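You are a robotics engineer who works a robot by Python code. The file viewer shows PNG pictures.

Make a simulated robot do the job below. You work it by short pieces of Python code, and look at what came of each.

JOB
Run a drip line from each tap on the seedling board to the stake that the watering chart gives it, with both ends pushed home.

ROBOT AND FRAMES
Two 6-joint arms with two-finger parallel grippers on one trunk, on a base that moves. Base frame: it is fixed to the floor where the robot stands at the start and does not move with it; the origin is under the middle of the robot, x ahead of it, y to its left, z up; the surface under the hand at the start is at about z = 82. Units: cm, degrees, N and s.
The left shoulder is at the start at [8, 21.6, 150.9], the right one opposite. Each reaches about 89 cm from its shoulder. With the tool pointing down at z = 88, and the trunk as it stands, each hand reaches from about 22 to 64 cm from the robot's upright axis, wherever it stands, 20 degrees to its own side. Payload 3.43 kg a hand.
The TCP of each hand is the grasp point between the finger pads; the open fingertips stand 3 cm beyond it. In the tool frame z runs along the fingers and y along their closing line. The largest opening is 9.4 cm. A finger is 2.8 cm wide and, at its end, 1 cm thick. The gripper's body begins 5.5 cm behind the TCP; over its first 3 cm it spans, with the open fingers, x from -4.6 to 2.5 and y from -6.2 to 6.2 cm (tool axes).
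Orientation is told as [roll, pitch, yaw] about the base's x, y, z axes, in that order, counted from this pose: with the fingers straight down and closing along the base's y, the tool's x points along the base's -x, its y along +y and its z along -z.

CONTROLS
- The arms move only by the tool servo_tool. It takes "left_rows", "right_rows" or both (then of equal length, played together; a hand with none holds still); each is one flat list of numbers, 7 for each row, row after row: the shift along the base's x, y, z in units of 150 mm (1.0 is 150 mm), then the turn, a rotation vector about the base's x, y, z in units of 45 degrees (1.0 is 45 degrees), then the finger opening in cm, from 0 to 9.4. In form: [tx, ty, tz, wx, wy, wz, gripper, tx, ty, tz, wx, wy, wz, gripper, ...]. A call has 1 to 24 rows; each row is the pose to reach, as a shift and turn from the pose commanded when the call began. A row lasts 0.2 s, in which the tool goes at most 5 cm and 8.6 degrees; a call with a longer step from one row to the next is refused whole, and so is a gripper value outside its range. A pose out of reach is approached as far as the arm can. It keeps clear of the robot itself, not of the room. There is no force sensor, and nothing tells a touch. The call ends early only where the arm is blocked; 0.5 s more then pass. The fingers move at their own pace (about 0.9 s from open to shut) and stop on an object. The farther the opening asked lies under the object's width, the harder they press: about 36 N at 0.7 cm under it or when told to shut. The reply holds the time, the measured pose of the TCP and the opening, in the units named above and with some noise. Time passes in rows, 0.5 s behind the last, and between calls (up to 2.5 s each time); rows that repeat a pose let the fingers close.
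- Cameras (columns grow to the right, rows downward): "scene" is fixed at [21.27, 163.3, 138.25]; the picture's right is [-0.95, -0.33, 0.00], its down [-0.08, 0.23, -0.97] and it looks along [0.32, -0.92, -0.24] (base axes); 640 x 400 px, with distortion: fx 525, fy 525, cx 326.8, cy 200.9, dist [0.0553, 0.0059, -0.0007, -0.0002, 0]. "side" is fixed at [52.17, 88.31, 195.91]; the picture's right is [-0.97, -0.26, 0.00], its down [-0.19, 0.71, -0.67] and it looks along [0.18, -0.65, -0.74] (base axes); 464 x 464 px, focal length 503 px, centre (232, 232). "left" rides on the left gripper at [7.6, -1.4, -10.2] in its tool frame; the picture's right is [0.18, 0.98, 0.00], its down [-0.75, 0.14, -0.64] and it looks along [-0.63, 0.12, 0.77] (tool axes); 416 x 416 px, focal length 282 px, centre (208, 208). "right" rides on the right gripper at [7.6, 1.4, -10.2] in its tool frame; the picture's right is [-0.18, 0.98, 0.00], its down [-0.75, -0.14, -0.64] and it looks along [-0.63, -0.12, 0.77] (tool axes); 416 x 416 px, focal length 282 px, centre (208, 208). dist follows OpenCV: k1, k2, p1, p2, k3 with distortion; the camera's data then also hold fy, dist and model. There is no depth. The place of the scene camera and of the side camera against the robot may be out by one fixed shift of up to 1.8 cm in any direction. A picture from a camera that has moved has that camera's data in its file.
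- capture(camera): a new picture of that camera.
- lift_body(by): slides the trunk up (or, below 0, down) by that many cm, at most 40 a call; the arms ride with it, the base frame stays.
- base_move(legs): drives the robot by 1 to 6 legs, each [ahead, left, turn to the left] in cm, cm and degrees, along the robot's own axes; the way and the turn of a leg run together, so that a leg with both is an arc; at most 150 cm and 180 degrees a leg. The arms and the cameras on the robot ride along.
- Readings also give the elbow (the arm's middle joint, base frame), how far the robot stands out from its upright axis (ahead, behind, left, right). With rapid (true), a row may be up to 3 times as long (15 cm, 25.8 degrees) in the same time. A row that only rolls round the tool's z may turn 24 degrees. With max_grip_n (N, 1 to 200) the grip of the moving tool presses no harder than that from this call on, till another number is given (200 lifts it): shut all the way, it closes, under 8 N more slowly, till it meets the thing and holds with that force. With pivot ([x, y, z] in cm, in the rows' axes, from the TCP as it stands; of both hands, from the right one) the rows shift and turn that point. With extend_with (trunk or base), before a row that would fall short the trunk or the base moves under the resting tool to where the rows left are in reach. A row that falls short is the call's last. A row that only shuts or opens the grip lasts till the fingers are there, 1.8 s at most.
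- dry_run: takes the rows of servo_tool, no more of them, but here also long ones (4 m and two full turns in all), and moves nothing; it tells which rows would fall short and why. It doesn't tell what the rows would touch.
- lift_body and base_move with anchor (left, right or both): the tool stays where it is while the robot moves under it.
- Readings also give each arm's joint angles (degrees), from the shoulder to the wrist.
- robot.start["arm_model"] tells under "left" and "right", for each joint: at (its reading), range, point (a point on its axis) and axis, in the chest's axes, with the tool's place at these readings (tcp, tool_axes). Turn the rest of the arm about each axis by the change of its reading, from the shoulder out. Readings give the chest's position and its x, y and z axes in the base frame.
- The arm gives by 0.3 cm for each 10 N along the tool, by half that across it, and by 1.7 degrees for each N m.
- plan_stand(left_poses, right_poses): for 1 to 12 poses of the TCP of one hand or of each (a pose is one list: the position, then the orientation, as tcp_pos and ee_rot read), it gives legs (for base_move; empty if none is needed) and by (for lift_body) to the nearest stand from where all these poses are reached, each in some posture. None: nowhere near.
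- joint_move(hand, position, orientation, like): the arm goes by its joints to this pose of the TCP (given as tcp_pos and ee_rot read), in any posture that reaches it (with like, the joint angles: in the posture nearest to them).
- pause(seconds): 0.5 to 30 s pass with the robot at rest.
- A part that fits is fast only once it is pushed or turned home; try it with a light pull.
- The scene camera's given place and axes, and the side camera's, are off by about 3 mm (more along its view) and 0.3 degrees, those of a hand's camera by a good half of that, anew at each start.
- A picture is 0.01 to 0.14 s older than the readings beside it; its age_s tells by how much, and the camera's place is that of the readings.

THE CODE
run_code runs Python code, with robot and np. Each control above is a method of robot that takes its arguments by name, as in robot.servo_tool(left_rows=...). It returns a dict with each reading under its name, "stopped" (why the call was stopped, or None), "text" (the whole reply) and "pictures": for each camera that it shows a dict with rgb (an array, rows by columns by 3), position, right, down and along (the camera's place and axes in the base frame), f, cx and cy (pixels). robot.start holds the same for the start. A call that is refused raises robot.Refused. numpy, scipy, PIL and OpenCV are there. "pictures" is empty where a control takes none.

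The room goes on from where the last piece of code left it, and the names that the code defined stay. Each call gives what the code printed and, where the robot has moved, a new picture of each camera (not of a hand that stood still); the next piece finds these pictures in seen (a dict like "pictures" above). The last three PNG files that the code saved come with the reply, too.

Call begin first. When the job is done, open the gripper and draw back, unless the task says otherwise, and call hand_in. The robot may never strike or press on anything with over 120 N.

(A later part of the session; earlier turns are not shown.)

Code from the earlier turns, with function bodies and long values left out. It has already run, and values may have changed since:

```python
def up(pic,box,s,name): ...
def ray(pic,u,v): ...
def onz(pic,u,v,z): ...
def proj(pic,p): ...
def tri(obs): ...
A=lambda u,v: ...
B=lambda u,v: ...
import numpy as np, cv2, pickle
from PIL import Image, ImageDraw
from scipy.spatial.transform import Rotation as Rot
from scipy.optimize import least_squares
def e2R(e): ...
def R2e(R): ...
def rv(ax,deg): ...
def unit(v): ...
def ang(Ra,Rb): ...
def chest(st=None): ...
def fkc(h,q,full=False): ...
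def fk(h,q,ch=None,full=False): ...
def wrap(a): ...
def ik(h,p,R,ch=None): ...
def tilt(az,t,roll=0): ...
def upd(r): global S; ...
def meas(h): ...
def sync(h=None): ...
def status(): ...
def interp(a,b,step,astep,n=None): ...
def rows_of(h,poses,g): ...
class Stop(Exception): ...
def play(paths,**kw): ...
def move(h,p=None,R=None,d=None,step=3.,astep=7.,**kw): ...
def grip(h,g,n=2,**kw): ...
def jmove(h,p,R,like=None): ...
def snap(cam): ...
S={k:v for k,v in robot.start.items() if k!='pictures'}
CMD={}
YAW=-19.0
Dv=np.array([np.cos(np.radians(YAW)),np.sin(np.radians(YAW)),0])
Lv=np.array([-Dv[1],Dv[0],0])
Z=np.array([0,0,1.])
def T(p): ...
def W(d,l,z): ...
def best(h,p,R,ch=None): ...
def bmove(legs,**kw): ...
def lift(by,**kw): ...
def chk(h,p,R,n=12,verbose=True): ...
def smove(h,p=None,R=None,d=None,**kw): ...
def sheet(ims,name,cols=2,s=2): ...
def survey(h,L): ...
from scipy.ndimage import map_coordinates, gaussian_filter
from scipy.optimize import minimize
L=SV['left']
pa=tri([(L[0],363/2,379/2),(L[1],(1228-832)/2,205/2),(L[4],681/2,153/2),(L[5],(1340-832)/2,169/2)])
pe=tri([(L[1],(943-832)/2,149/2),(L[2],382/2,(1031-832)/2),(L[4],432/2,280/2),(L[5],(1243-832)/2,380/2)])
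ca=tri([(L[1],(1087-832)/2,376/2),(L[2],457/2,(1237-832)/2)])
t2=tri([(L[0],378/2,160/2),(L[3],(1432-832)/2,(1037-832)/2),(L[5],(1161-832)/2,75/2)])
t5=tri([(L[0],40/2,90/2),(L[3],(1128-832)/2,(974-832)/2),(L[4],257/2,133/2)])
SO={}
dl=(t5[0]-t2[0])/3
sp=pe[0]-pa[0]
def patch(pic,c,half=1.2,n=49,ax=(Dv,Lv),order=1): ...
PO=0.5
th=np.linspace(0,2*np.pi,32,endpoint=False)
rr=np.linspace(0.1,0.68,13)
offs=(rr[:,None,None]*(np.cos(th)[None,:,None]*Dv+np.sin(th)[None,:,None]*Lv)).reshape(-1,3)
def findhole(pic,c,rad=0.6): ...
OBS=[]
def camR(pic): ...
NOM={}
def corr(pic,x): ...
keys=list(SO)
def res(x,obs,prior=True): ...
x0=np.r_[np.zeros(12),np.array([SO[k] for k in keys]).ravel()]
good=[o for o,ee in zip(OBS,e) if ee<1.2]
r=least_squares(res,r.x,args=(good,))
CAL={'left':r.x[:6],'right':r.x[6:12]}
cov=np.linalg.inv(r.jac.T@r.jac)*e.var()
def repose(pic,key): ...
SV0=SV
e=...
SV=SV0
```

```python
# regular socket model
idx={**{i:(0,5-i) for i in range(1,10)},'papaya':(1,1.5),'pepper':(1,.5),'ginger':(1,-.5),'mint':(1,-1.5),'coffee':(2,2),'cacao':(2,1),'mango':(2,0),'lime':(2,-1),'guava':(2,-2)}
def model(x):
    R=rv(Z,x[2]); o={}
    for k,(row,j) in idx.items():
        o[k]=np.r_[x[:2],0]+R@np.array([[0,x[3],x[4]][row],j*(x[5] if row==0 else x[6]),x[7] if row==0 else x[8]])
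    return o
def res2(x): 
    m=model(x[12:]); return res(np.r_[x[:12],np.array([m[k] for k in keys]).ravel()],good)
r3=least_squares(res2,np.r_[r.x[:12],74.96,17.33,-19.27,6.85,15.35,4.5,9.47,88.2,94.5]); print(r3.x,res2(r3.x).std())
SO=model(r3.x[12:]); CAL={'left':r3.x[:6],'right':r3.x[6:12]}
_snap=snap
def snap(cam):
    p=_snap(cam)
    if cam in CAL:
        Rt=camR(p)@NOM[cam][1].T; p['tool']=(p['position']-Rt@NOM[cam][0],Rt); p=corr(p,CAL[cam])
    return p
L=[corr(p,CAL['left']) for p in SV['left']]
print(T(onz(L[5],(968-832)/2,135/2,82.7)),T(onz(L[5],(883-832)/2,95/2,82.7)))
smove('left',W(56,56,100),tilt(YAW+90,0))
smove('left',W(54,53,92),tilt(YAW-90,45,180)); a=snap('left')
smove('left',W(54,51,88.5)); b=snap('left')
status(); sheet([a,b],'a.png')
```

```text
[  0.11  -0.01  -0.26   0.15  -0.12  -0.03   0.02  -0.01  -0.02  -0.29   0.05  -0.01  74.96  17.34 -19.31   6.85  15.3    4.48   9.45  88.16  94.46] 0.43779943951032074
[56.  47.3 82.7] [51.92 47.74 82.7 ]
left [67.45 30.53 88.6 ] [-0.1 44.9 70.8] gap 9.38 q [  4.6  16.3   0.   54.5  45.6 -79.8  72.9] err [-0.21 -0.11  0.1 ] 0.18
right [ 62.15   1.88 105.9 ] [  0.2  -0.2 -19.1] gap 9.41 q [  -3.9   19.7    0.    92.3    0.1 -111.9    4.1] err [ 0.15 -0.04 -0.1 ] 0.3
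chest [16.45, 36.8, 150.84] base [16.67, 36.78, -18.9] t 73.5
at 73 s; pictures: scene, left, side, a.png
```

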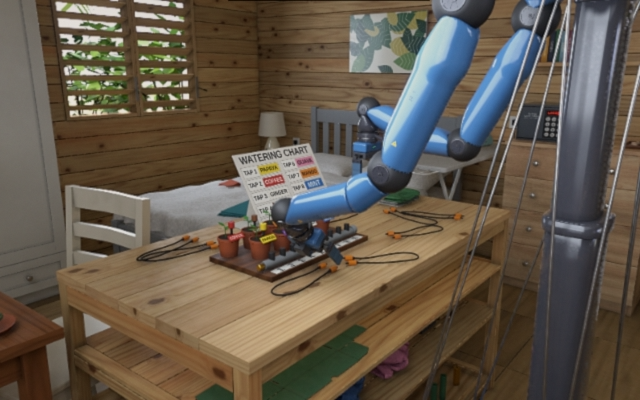

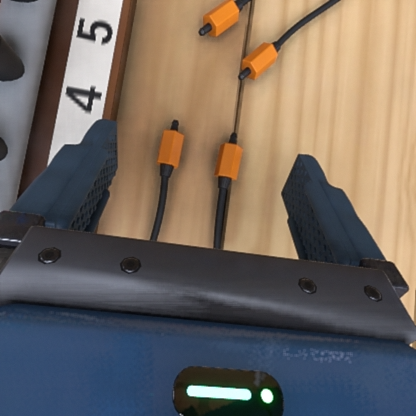

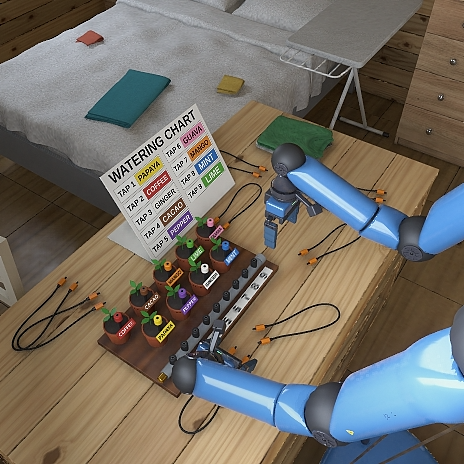

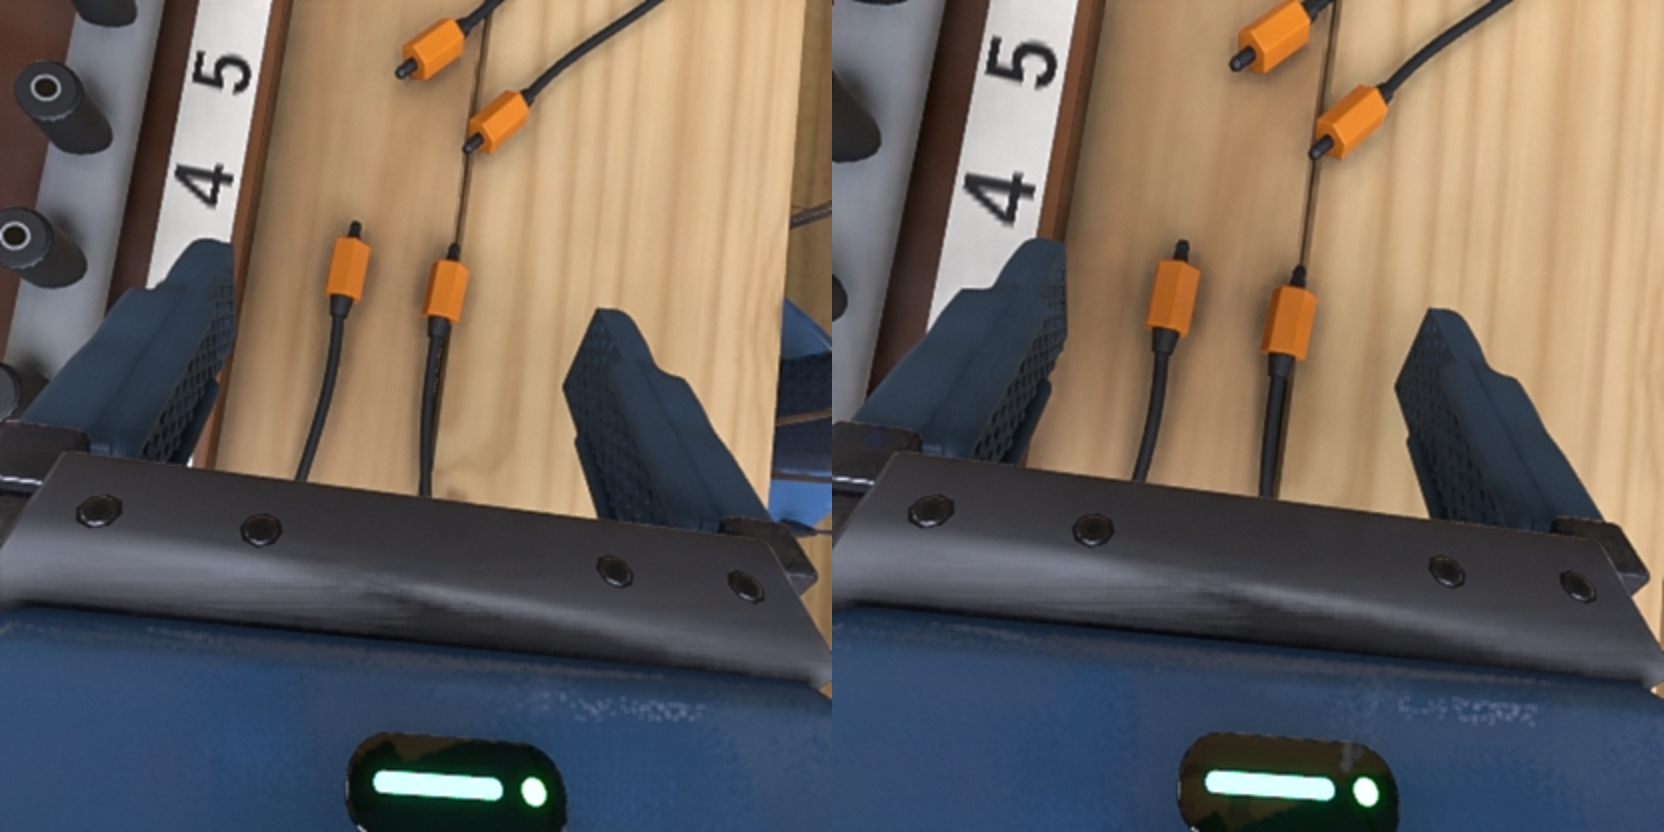

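```python
def topview(pic,c,half=4,ppc=60,name=None,z=None):
    """rectified top view, depth up, left = left"""
    n=int(2*half*ppc); im=patch(pic,c,half,n,(-Lv,-Dv),order=3).clip(0,255).astype(np.uint8)
    im=Image.fromarray(im); dr=ImageDraw.Draw(im); t=T(c); st=1 if half<8 else 5
    for d in range(int(np.ceil((t[0]-half)/st))*st,int(t[0]+half)+1,st):
        y=(t[0]+half-d)*ppc; dr.line([(0,y),(10,y)],fill=(255,255,0)); dr.text((12,y-5),str(d),fill=(255,255,0))
        for l in range(int(np.ceil((t[1]-half)/st))*st,int(t[1]+half)+1,st):
            x=(t[1]+half-l)*ppc; dr.ellipse([x-1,y-1,x+1,y+1],fill=(0,255,255))
    for l in range(int(np.ceil((t[1]-half)/st))*st,int(t[1]+half)+1,st):
        x=(t[1]+half-l)*ppc; dr.line([(x,0),(x,10)],fill=(255,255,0)); dr.text((x-5,12),str(l),fill=(255,255,0))
    if name: im.save(name)
    return im
smove('left',d=W(-4,0,0)); c=snap('left')
smove('left',d=W(4,4,0)); d_=snap('left')
smove('left',W(52,50,92))
sheet([topview(x,W(54,47.5,82.9),4,90) for x in (a,b,c,d_)],'a.png',2,1)
PL=[a,b,c,d_]
```

```text
at 76 s; pictures: scene, left, side, a.png
```

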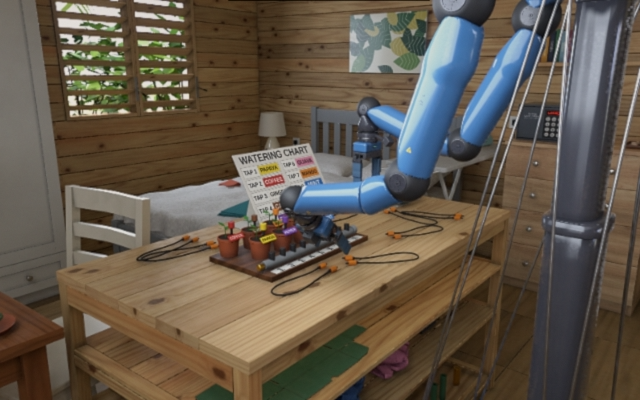

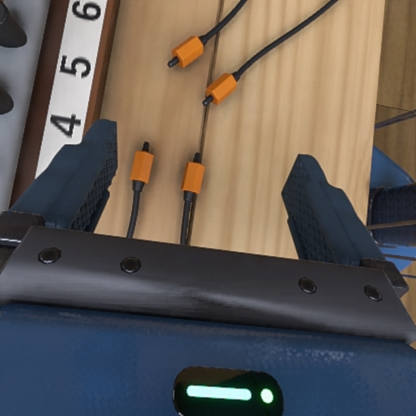

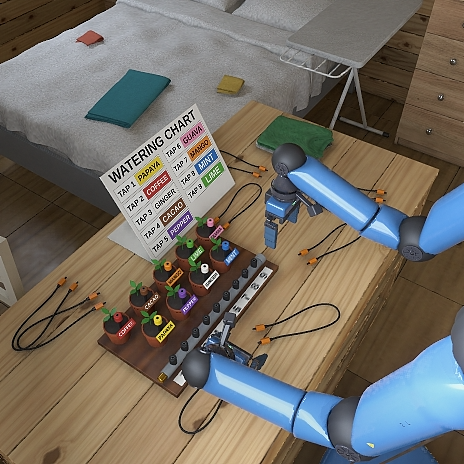

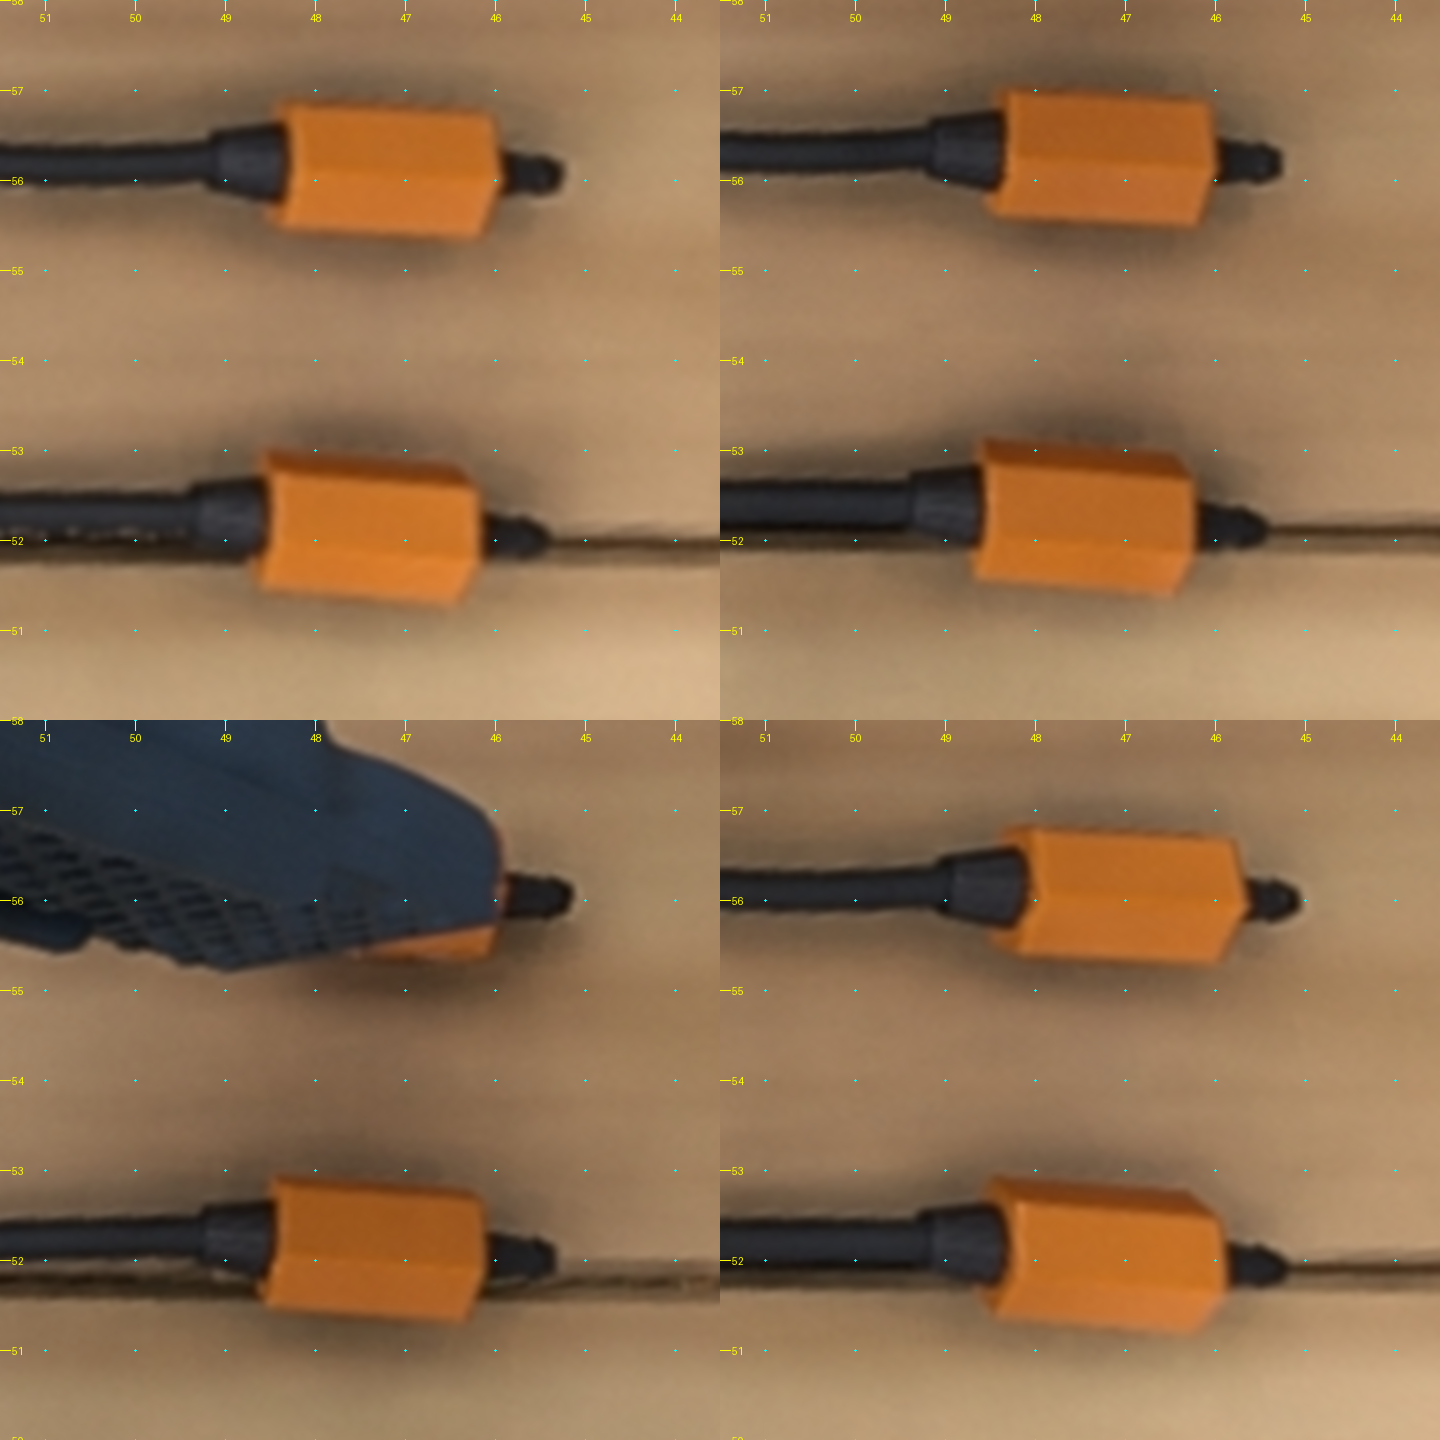

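```python
def look(cam,t=0.6):
    upd(robot.pause(seconds=t)); return snap(cam)
PL=[]
for p in [(57,50,90),(53,49,89),(51,54,90),(54,57,91)]:
    smove('left',W(*p)); PL.append(look('left'))
smove('left',W(52,54,100))
smove('left',W(52,54,101),tilt(YAW+90,0))
smove('left',W(54,52,101),tilt(YAW,45,0))
grip('left',1.4)
smove('right',W(54,30,106),tilt(YAW+90,30,0))
smove('right',W(54,42,102),tilt(YAW+90,42,0))
f1=look('right'); f2=snap('left')
status(); sheet([f1,f2],'a.png')
```

```text
left [ 67.85  31.41 101.05] [  0.4 -45.1 -19.3] gap 1.46 q [-19.8  -9.7   0.  108.1 -16.9 -56.2  23.5] err [-0.14 -0.18  0.05] 0.3
right [ 64.84  21.95 102.03] [  0.  -41.9  71.3] gap 9.41 q [-12.5  12.7   0.   85.7  40.8 -88.1 -75.2] err [ 0.11 -0.18  0.03] 0.32
chest [16.62, 36.83, 150.82] base [16.67, 36.79, -18.9] t 95.9
at 96 s; pictures: scene, right, left, side, a.png
```

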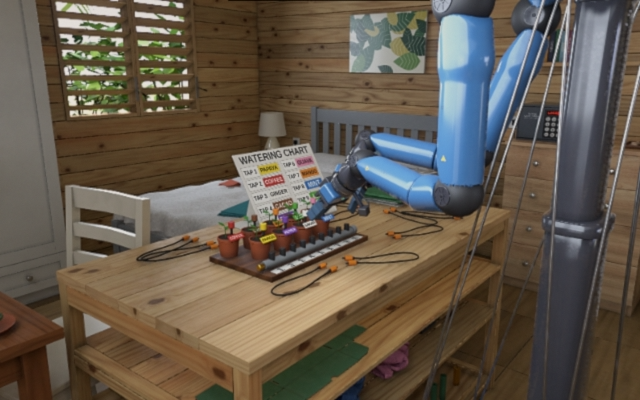

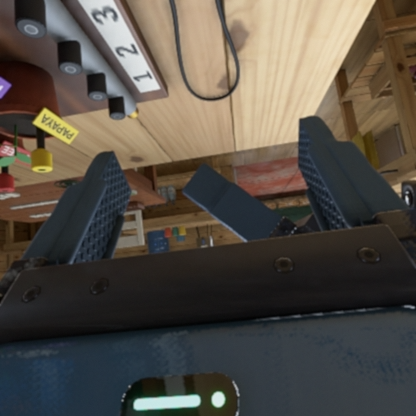

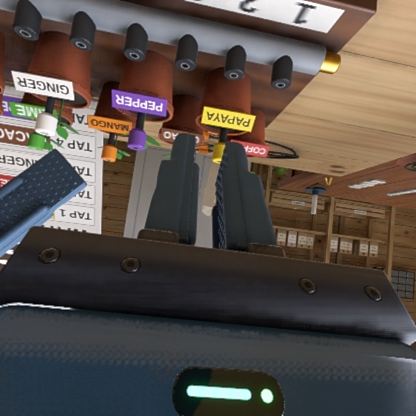

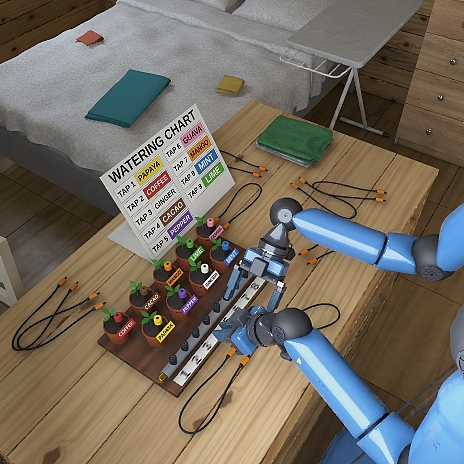

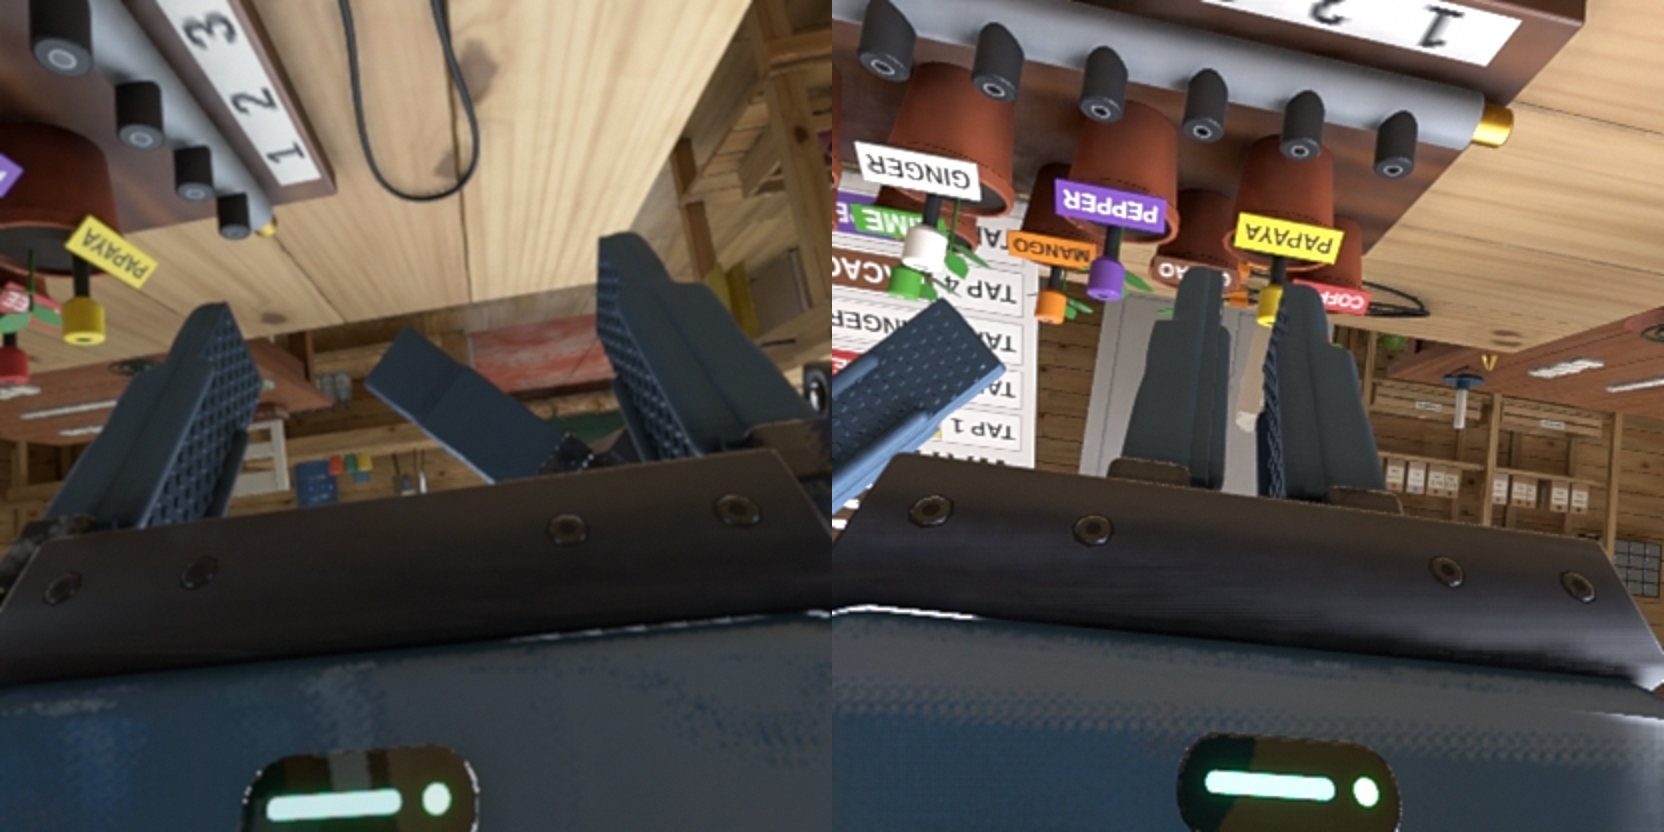

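```python
def planeview(pic,c,ax,half=4,ppc=90,lab=(0,0),ext=None):
    n=int(2*half*ppc); im=Image.fromarray(patch(pic,c,half,n,ax,order=3).clip(0,255).astype(np.uint8)); dr=ImageDraw.Draw(im)
    k=int(half)
    for i in range(-k,k+1):
        x=(half+i)*ppc; dr.text((x-4,2),str(i+lab[0]),fill=(255,255,0)); dr.text((2,x-4),str(i+lab[1]),fill=(255,255,0))
        for j in range(-k,k+1):
            y=(half+j)*ppc; dr.ellipse([x-1.5,y-1.5,x+1.5,y+1.5],fill=(0,255,255))
    return im
pl,Rl=f2['tool']; pr,Rr=f1['tool']
i1=planeview(f1,pl+Rl@np.array([0,-1.2,0]),(Rl[:,0],Rl[:,2]))
sg=np.sign(Rr[:,1]@Dv)
i2=planeview(f2,pr+Rr@np.array([0,4.7*sg,0]),(Rr[:,0],Rr[:,2]))
sheet([i1,i2],'a.png',2,1)
from scipy.spatial import ConvexHull
from scipy import ndimage as ndi
def orange(rgb):
    f=rgb.astype(float); R,G,B=f[...,0],f[...,1],f[...,2]
    return (R-B)/(R+B+25)
def oblobs(pic,thr=0.47,minpx=25):
    f=pic['rgb'].astype(float); o=orange(f); g=f[...,1]/(f[...,0]+1)
    m=(o>thr)&(g>0.38)&(g<0.72)&(f[...,0]>70)
    m=ndi.binary_opening(m); lab,n=ndi.label(m); out=[]
    for i in range(1,n+1):
        yy,xx=np.nonzero(lab==i)
        if len(yy)>=minpx: out.append((xx.mean()+PO,yy.mean()+PO,len(yy),lab==i))
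    return out
def contour(pic,mask,up=4):
    """subpixel outline of the orange blob"""
    f=pic['rgb'].astype(float); o=orange(f)
    inside=np.median(o[ndi.binary_erosion(mask)]) if ndi.binary_erosion(mask).any() else np.median(o[mask])
    ring=ndi.binary_dilation(mask,iterations=4)&~ndi.binary_dilation(mask,iterations=2)
    lev=(inside+np.clip(np.median(o[ring]),0.1,0.4))/2
    yy,xx=np.nonzero(mask); y0,y1,x0,x1=max(yy.min()-5,0),yy.max()+6,max(xx.min()-5,0),xx.max()+6
    oo=np.where(ndi.binary_dilation(mask,iterations=2),o,0)[y0:y1,x0:x1]
    big=cv2.resize(oo,None,fx=up,fy=up,interpolation=cv2.INTER_LINEAR)
    cs,_=cv2.findContours((big>lev).astype(np.uint8),cv2.RETR_EXTERNAL,cv2.CHAIN_APPROX_NONE)
    c=max(cs,key=len)[::2,0,:].astype(float)
    return (c+0.5)/up+[x0,y0]
PD={'L':2.25,'r':0.8,'tip':0.9}
def hexpts(c,a,roll,ref=Z,L=None,r=None):
    L=L or PD['L']; r=r or PD['r']; e1=unit(ref-(ref@a)*a); e2=np.cross(a,e1); t=np.radians(roll+60*np.arange(6))
    ring=r*(np.cos(t)[:,None]*e1+np.sin(t)[:,None]*e2)
    return np.r_[c+ring+a*L/2,c+ring-a*L/2]
def hulld(uv,pts):
    eq=ConvexHull(uv).equations; return (pts@eq[:,:2].T+eq[:,2]).max(1)
def azel(az,el): az,el=np.radians([az,el]); return np.array([np.cos(el)*np.cos(az),np.cos(el)*np.sin(az),np.sin(el)])
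def nearest_blob(pic,p,**kw):
    uv=proj(pic,p); bs=oblobs(pic,**kw)
    if not bs: return None
    b=min(bs,key=lambda b:np.hypot(b[0]-uv[0],b[1]-uv[1])); return b if np.hypot(b[0]-uv[0],b[1]-uv[1])<30 else None
def overlay(pic,c,a,roll,ref=Z,half=40,s=6,con=None,extra=[]):
    uv=proj(pic,c); x0,y0=int(uv[0]-half),int(uv[1]-half)
    im=Image.fromarray(pic['rgb']).crop((x0,y0,x0+2*half,y0+2*half)).resize((2*half*s,2*half*s),Image.BICUBIC); dr=ImageDraw.Draw(im)
    f=lambda p:tuple((proj(pic,p)-[x0,y0])*s)
    H=hexpts(c,a,roll,ref); hv=ConvexHull(proj(pic,H)).vertices
    dr.line([f(H[i]) for i in list(hv)+[hv[0]]],fill=(0,255,0))
    for p,col in [(c+a*(PD['L']/2+PD['tip']),(0,255,255))]+[(e,(255,0,255)) for e in extra]:
        x,y=f(p); dr.line([(x-5,y),(x+5,y)],fill=col); dr.line([(x,y-5),(x,y+5)],fill=col)
    if con is not None:
        for u,v in con: dr.point(((u-x0)*s,(v-y0)*s),fill=(255,255,255))
    return im
ims=[]
for c0 in (W(56.1,47.2,83),W(52.1,47.4,83)):
    cons=[contour(p,nearest_blob(p,c0)[3]) for p in PL]
    def rs(x): return np.concatenate([hulld(proj(p,hexpts(x[:3],azel(x[3],x[4]),x[5],L=x[6],r=x[7])),cn) for p,cn in zip(PL,cons)])
    rr_=least_squares(rs,np.r_[c0,YAW-93,0,5,2.25,.8],loss='soft_l1',f_scale=.4); x=rr_.x; print(T(x[:3]),x[3:],rs(x).std())
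    ims+=[overlay(p,x[:3],azel(x[3],x[4]),x[5],half=32,con=cn) for p,cn in zip(PL,cons)]
sheet(ims,'b.png',4,1)
```

```text
[56.09 47.24 82.99] [-111.16   -5.16    7.21    2.01    0.78] 0.8558981980736493
[52.13 47.46 83.01] [-113.46   -1.82   14.88    2.08    0.76] 0.829881689028476
at 96 s; pictures: a.png, b.png
```

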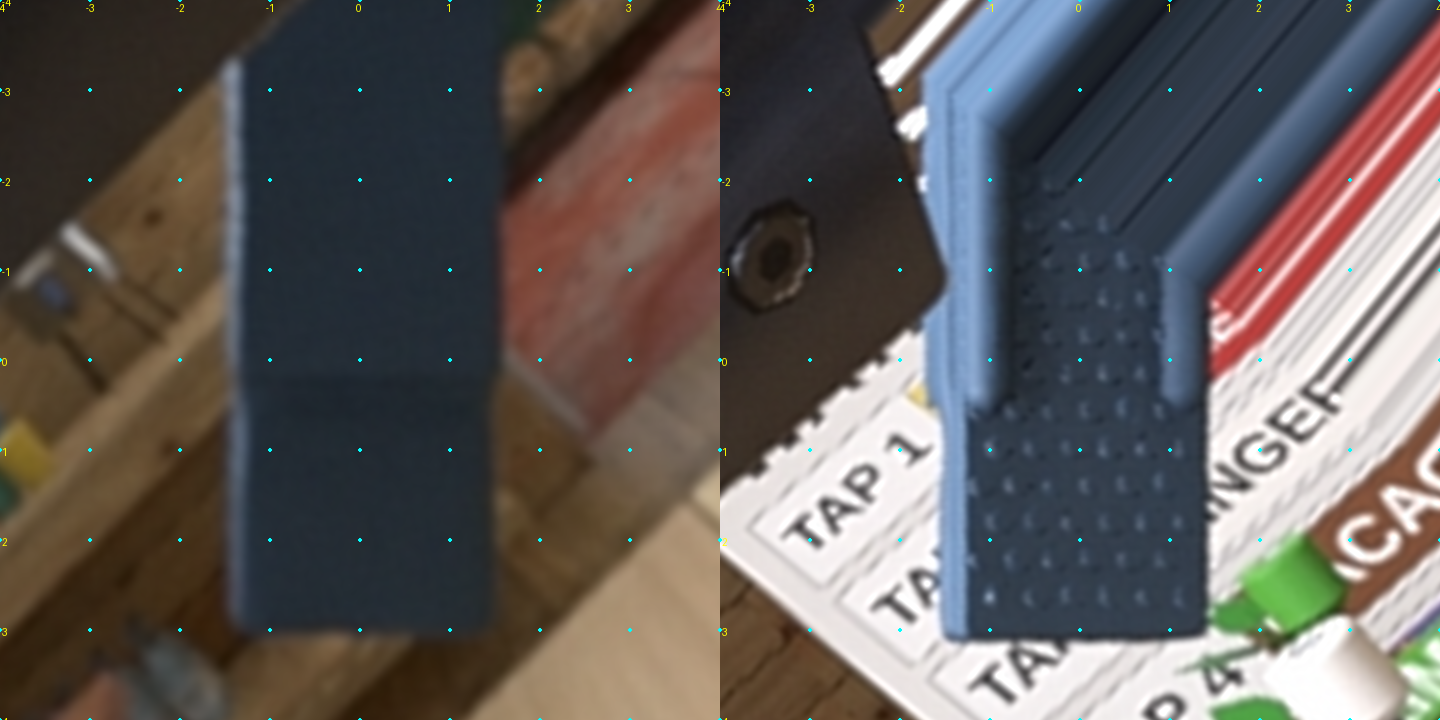

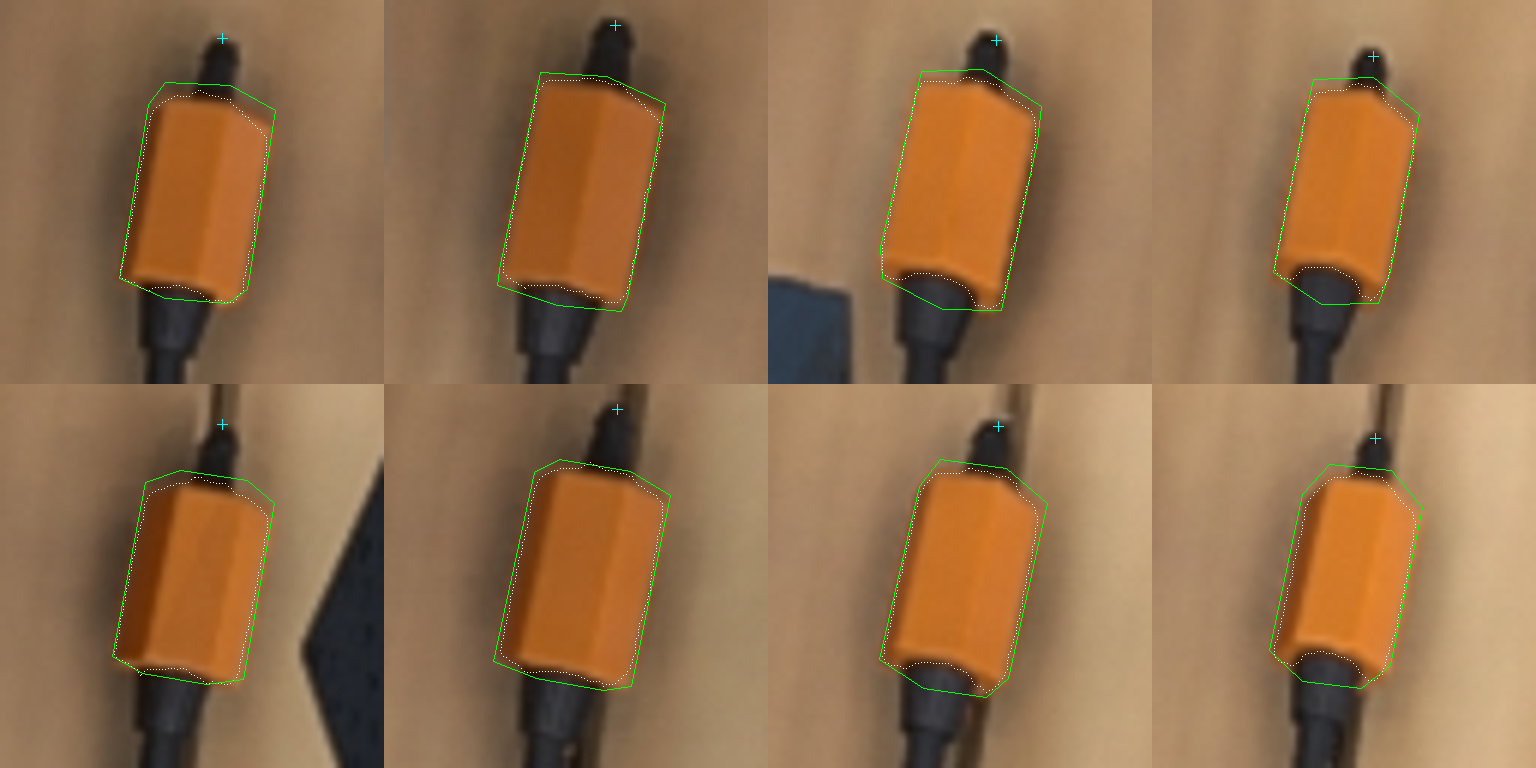

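```python
for c0 in (W(53,41,0),W(49,46,0),W(57,43,0),W(50,39,0)):
    out=[]
    for z in np.arange(81.6,83.01,0.1):
        ps=[patch(p,c0+Z*z,1.8,60).mean(2) for p in PL]; ps=[gaussian_filter(p,1)-gaussian_filter(p,5) for p in ps]; ps=np.array([p.ravel()/np.linalg.norm(p) for p in ps])
        out.append(((ps@ps.T).mean(),z))
    print(T(c0),max(out))
PD.update(L=2.15,r=0.78,tip=0.95)
ZP=83.0; ZT=82.27; TG=50.
def fit_table(pic,c0,az0=None,z=None,**kw):
    z=z or ZP
    b=nearest_blob(pic,c0,**kw); cn=contour(pic,b[3]); c=onz(pic,b[0],b[1],z)
    pw=np.array([onz(pic,u,v,z) for u,v in cn]); w,v=np.linalg.eigh(np.cov(pw[:,:2].T)); az=np.degrees(np.arctan2(v[1,1],v[0,1]))
    def rs(x): return hulld(proj(pic,hexpts(np.r_[x[:2],z],azel(x[2],0),x[3])),cn)
    bs=min((least_squares(rs,np.r_[c[:2],a0,r0],loss='cauchy',f_scale=.5) for r0 in (0,15,30,45) for a0 in ([az] if az0 is None else [az,az0])),key=lambda r:r.cost); x=bs.x
    if az0 is not None and abs(wrap(x[2]-az0))>90: x[2]+=180; x[3]*=-1
    return np.r_[x[:2],z],wrap(x[2]),x[3],cn
def grasp_pose(c,az,tg=None,back=0.45,clear=0.13):
    """finger corner (-1.4,3) just over the table, 'back' cm behind the plug's middle"""
    R=tilt(az,tg or TG,180); corner=np.r_[c[:2],ZT+clear]-azel(az,0)*back
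    return corner-R@np.array([-1.4,0,3.0]),R
def servo(h,p,R,it=3,tol=0.06,step=2.,rot=True):
    """go to the pose, correcting the arm's small offset by the picture's pose"""
    off=OFF[h].copy()
    for i in range(it):
        smove(h,p-off,R,step=step); pic=look(h,0.5); e=pic['tool'][0]-p; off=pic['tool'][0]-CMD[h][0]
        if np.abs(e).max()<tol*1.6: break
    OFF[h]=off; return pic
OFF={'left':np.zeros(3),'right':np.zeros(3)}
smove('right',W(54,24,106),tilt(YAW+90,30,0))
grip('left',3.0)
smove('left',W(52,54,101),tilt(YAW+90,0))
c0=W(52.13,47.46,83); az0=-113.5
p,R=grasp_pose(c0,az0)
smove('left',p+Z*10,R); pic=servo('left',p+Z*2.5,R)
c,az,ro,cn=fit_table(pic,c0,az0); print(T(c),az,ro,OFF)
sheet([Image.fromarray(pic['rgb']),overlay(pic,c,azel(az,0),ro,con=cn,half=35)],'a.png',2,1.5)
```

```text
[53. 41.  0.] (np.float64(0.8711487564842388), np.float64(82.29999999999995))
[49. 46.  0.] (np.float64(0.6570956600839232), np.float64(81.89999999999998))
[57. 43.  0.] (np.float64(0.8772230701052659), np.float64(82.39999999999995))
[50. 39.  0.] (np.float64(0.6791699163338762), np.float64(82.89999999999992))
[52.15 47.55 83.  ] -112.8117697263865 -12.26738685451409 {'left': array([-0., -0., -0.]), 'right': array([0., 0., 0.])}
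at 108 s; pictures: scene, right, left, side, a.png
```

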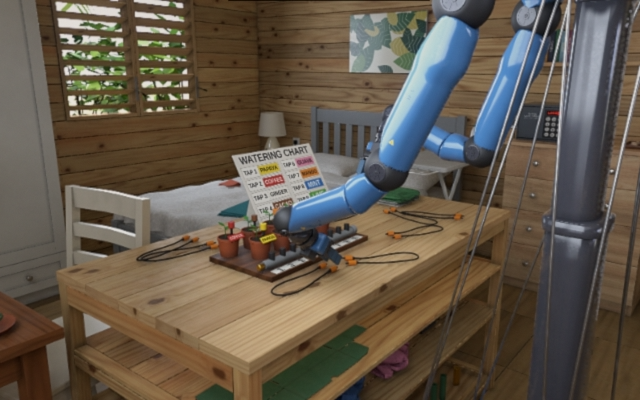

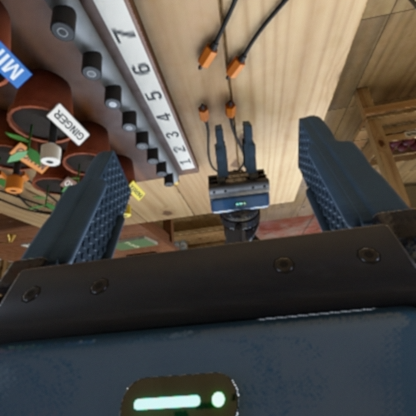

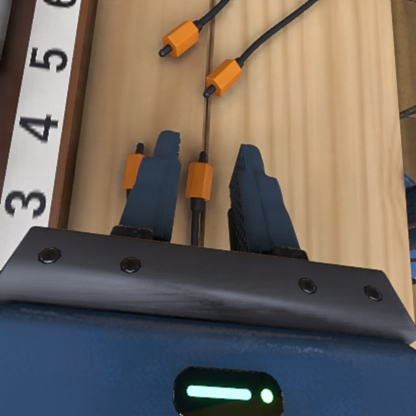

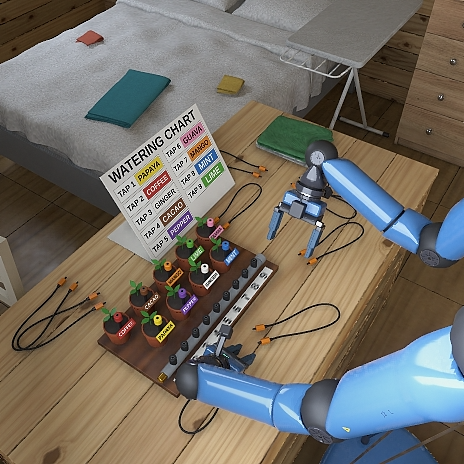

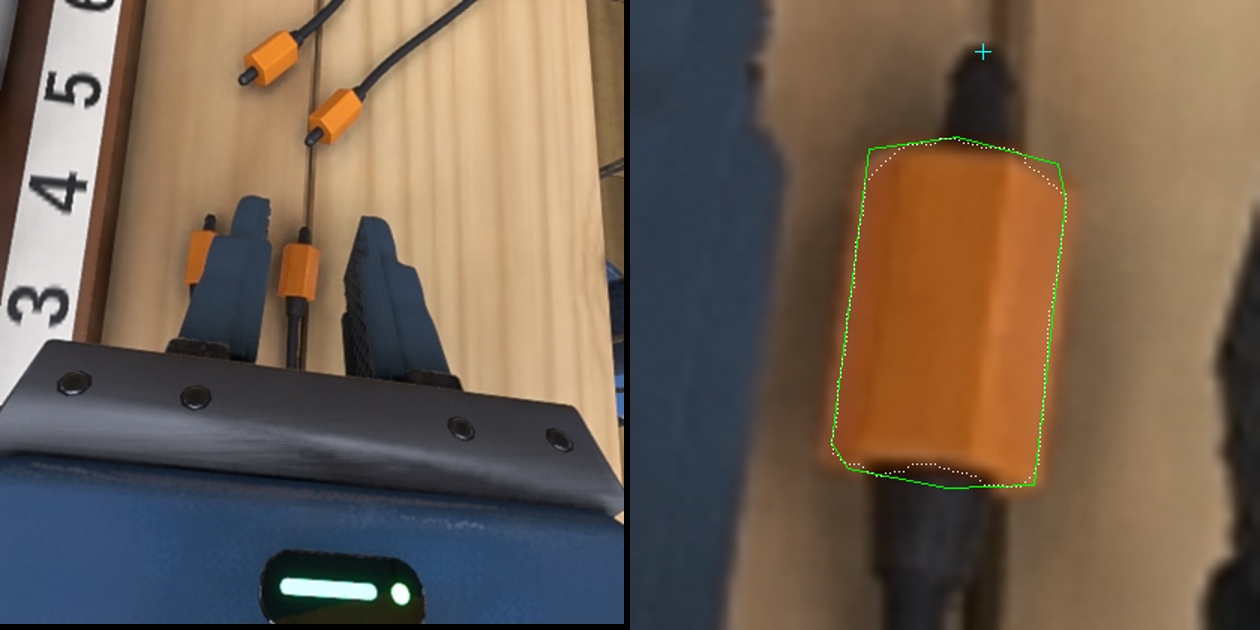

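```python
ZT=82.3
print(pic['tool'][0]-CMD['left'][0], pic['tool'][0], OFF['left']*100)
p,R=grasp_pose((c+c0)/2,az)
pic=servo('left',p+Z*0.5,R); print(pic['tool'][0]-p)
move('left',d=-Z*0.5); g0=look('left'); print(g0['tool'][0]-p)
print(grip('left',0.0,n=4)); g1=look('left'); print(g1['tool'][0]-p, S['left_finger_gap'])
move('left',d=Z*4,step=1.5); g2=look('left'); g3=snap('right')
status()
sheet([Image.fromarray(x['rgb']).crop((140,100,280,240)) for x in (g0,g1,g2)],'a.png',3,4)
```

```text
[-0. -0. -0.] [65.55 29.76 87.8 ] [-0.38 -0.19 -0.5 ]
[ 0.04 -0.07  0.57]
[-0.13 -0.14  0.01]
1.37
[-0.1  -0.15 -0.03] 1.37
left [65.46 29.57 89.56] [-0.2 50.  67.1] gap 1.37 q [  4.4  15.4   0.   54.8  49.7 -83.5  69.4] err [-0.03 -0.08  0.12] 0.14
right [ 58.82   4.93 105.99] [  0.2 -30.1  70.9] gap 9.41 q [   6.9   12.6    0.    97.6   32.1 -110.9  -85.1] err [-0.05 -0.18 -0.01] 0.2
chest [16.67, 36.76, 150.86] base [16.67, 36.79, -18.9] t 114.2
at 114 s; pictures: scene, left, side, a.png
```

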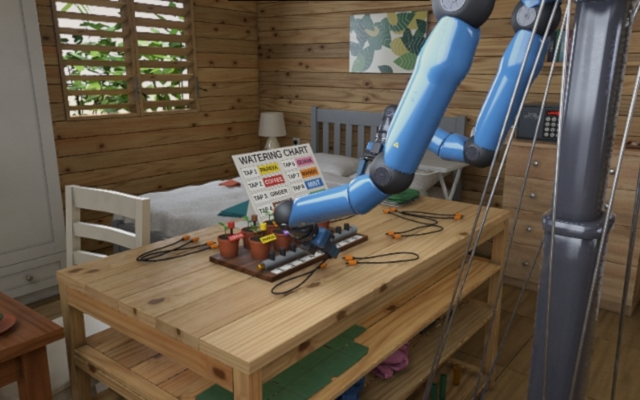

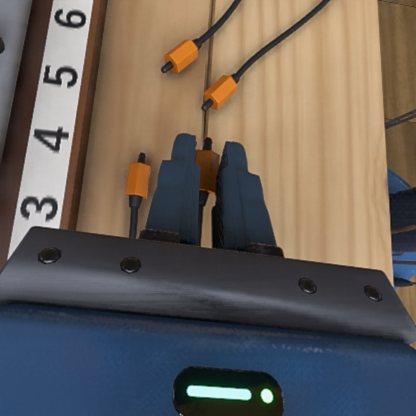

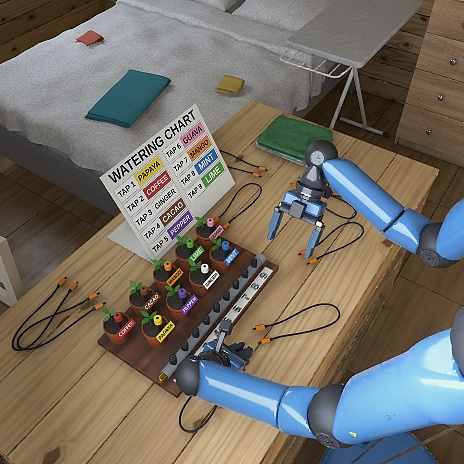

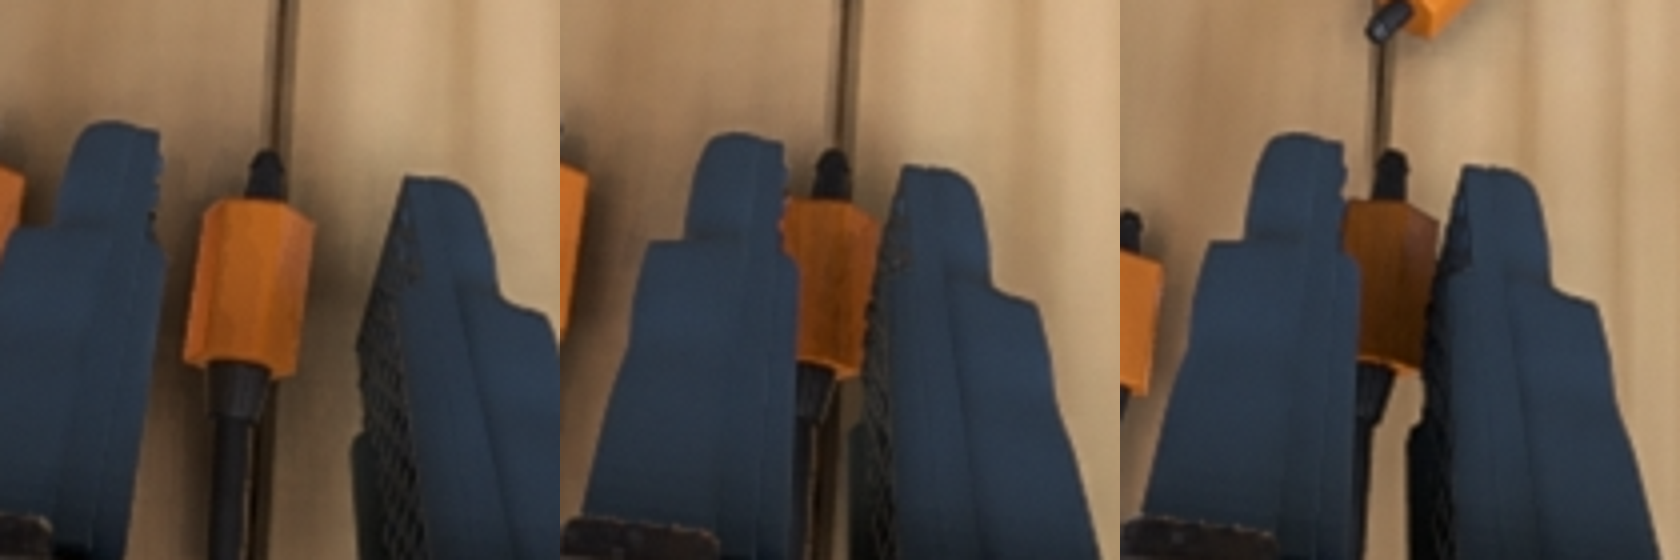

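```python
pt,Rt=g0['tool']; cc=(c+c0)/2
HOLD={'left':(Rt.T@(cc-pt)*[1,0,1],np.array([np.cos(np.radians(TG)),0,np.sin(np.radians(TG))]))}; print(HOLD)
smove('left',W(50,54,99),step=2)
smove('left',W(52,54,100),tilt(YAW,90-TG,0),astep=5)
smove('right',W(54,41,102),tilt(YAW+90,35,0))
f1=look('right',1); f2=snap('left'); s1=snap('side'); s2=snap('scene')
sheet([f1,f2],'a.png')
def wide(name='b.png'):
    a=Image.fromarray(snap('side')['rgb']).crop((60,170,340,450)).resize((840,840),Image.BICUBIC)
    b=Image.fromarray(snap('scene')['rgb']).crop((170,110,410,320)).resize((960,840),Image.BICUBIC)
    o=Image.new('RGB',(1800,840)); o.paste(a,(0,0)); o.paste(b,(840,0)); o.save(name)
wide()
```

```text
{'left': (array([-0.8 , -0.  ,  2.85]), array([0.64, 0.  , 0.77]))}
at 125 s; pictures: scene, right, left, side, a.png, b.png
```

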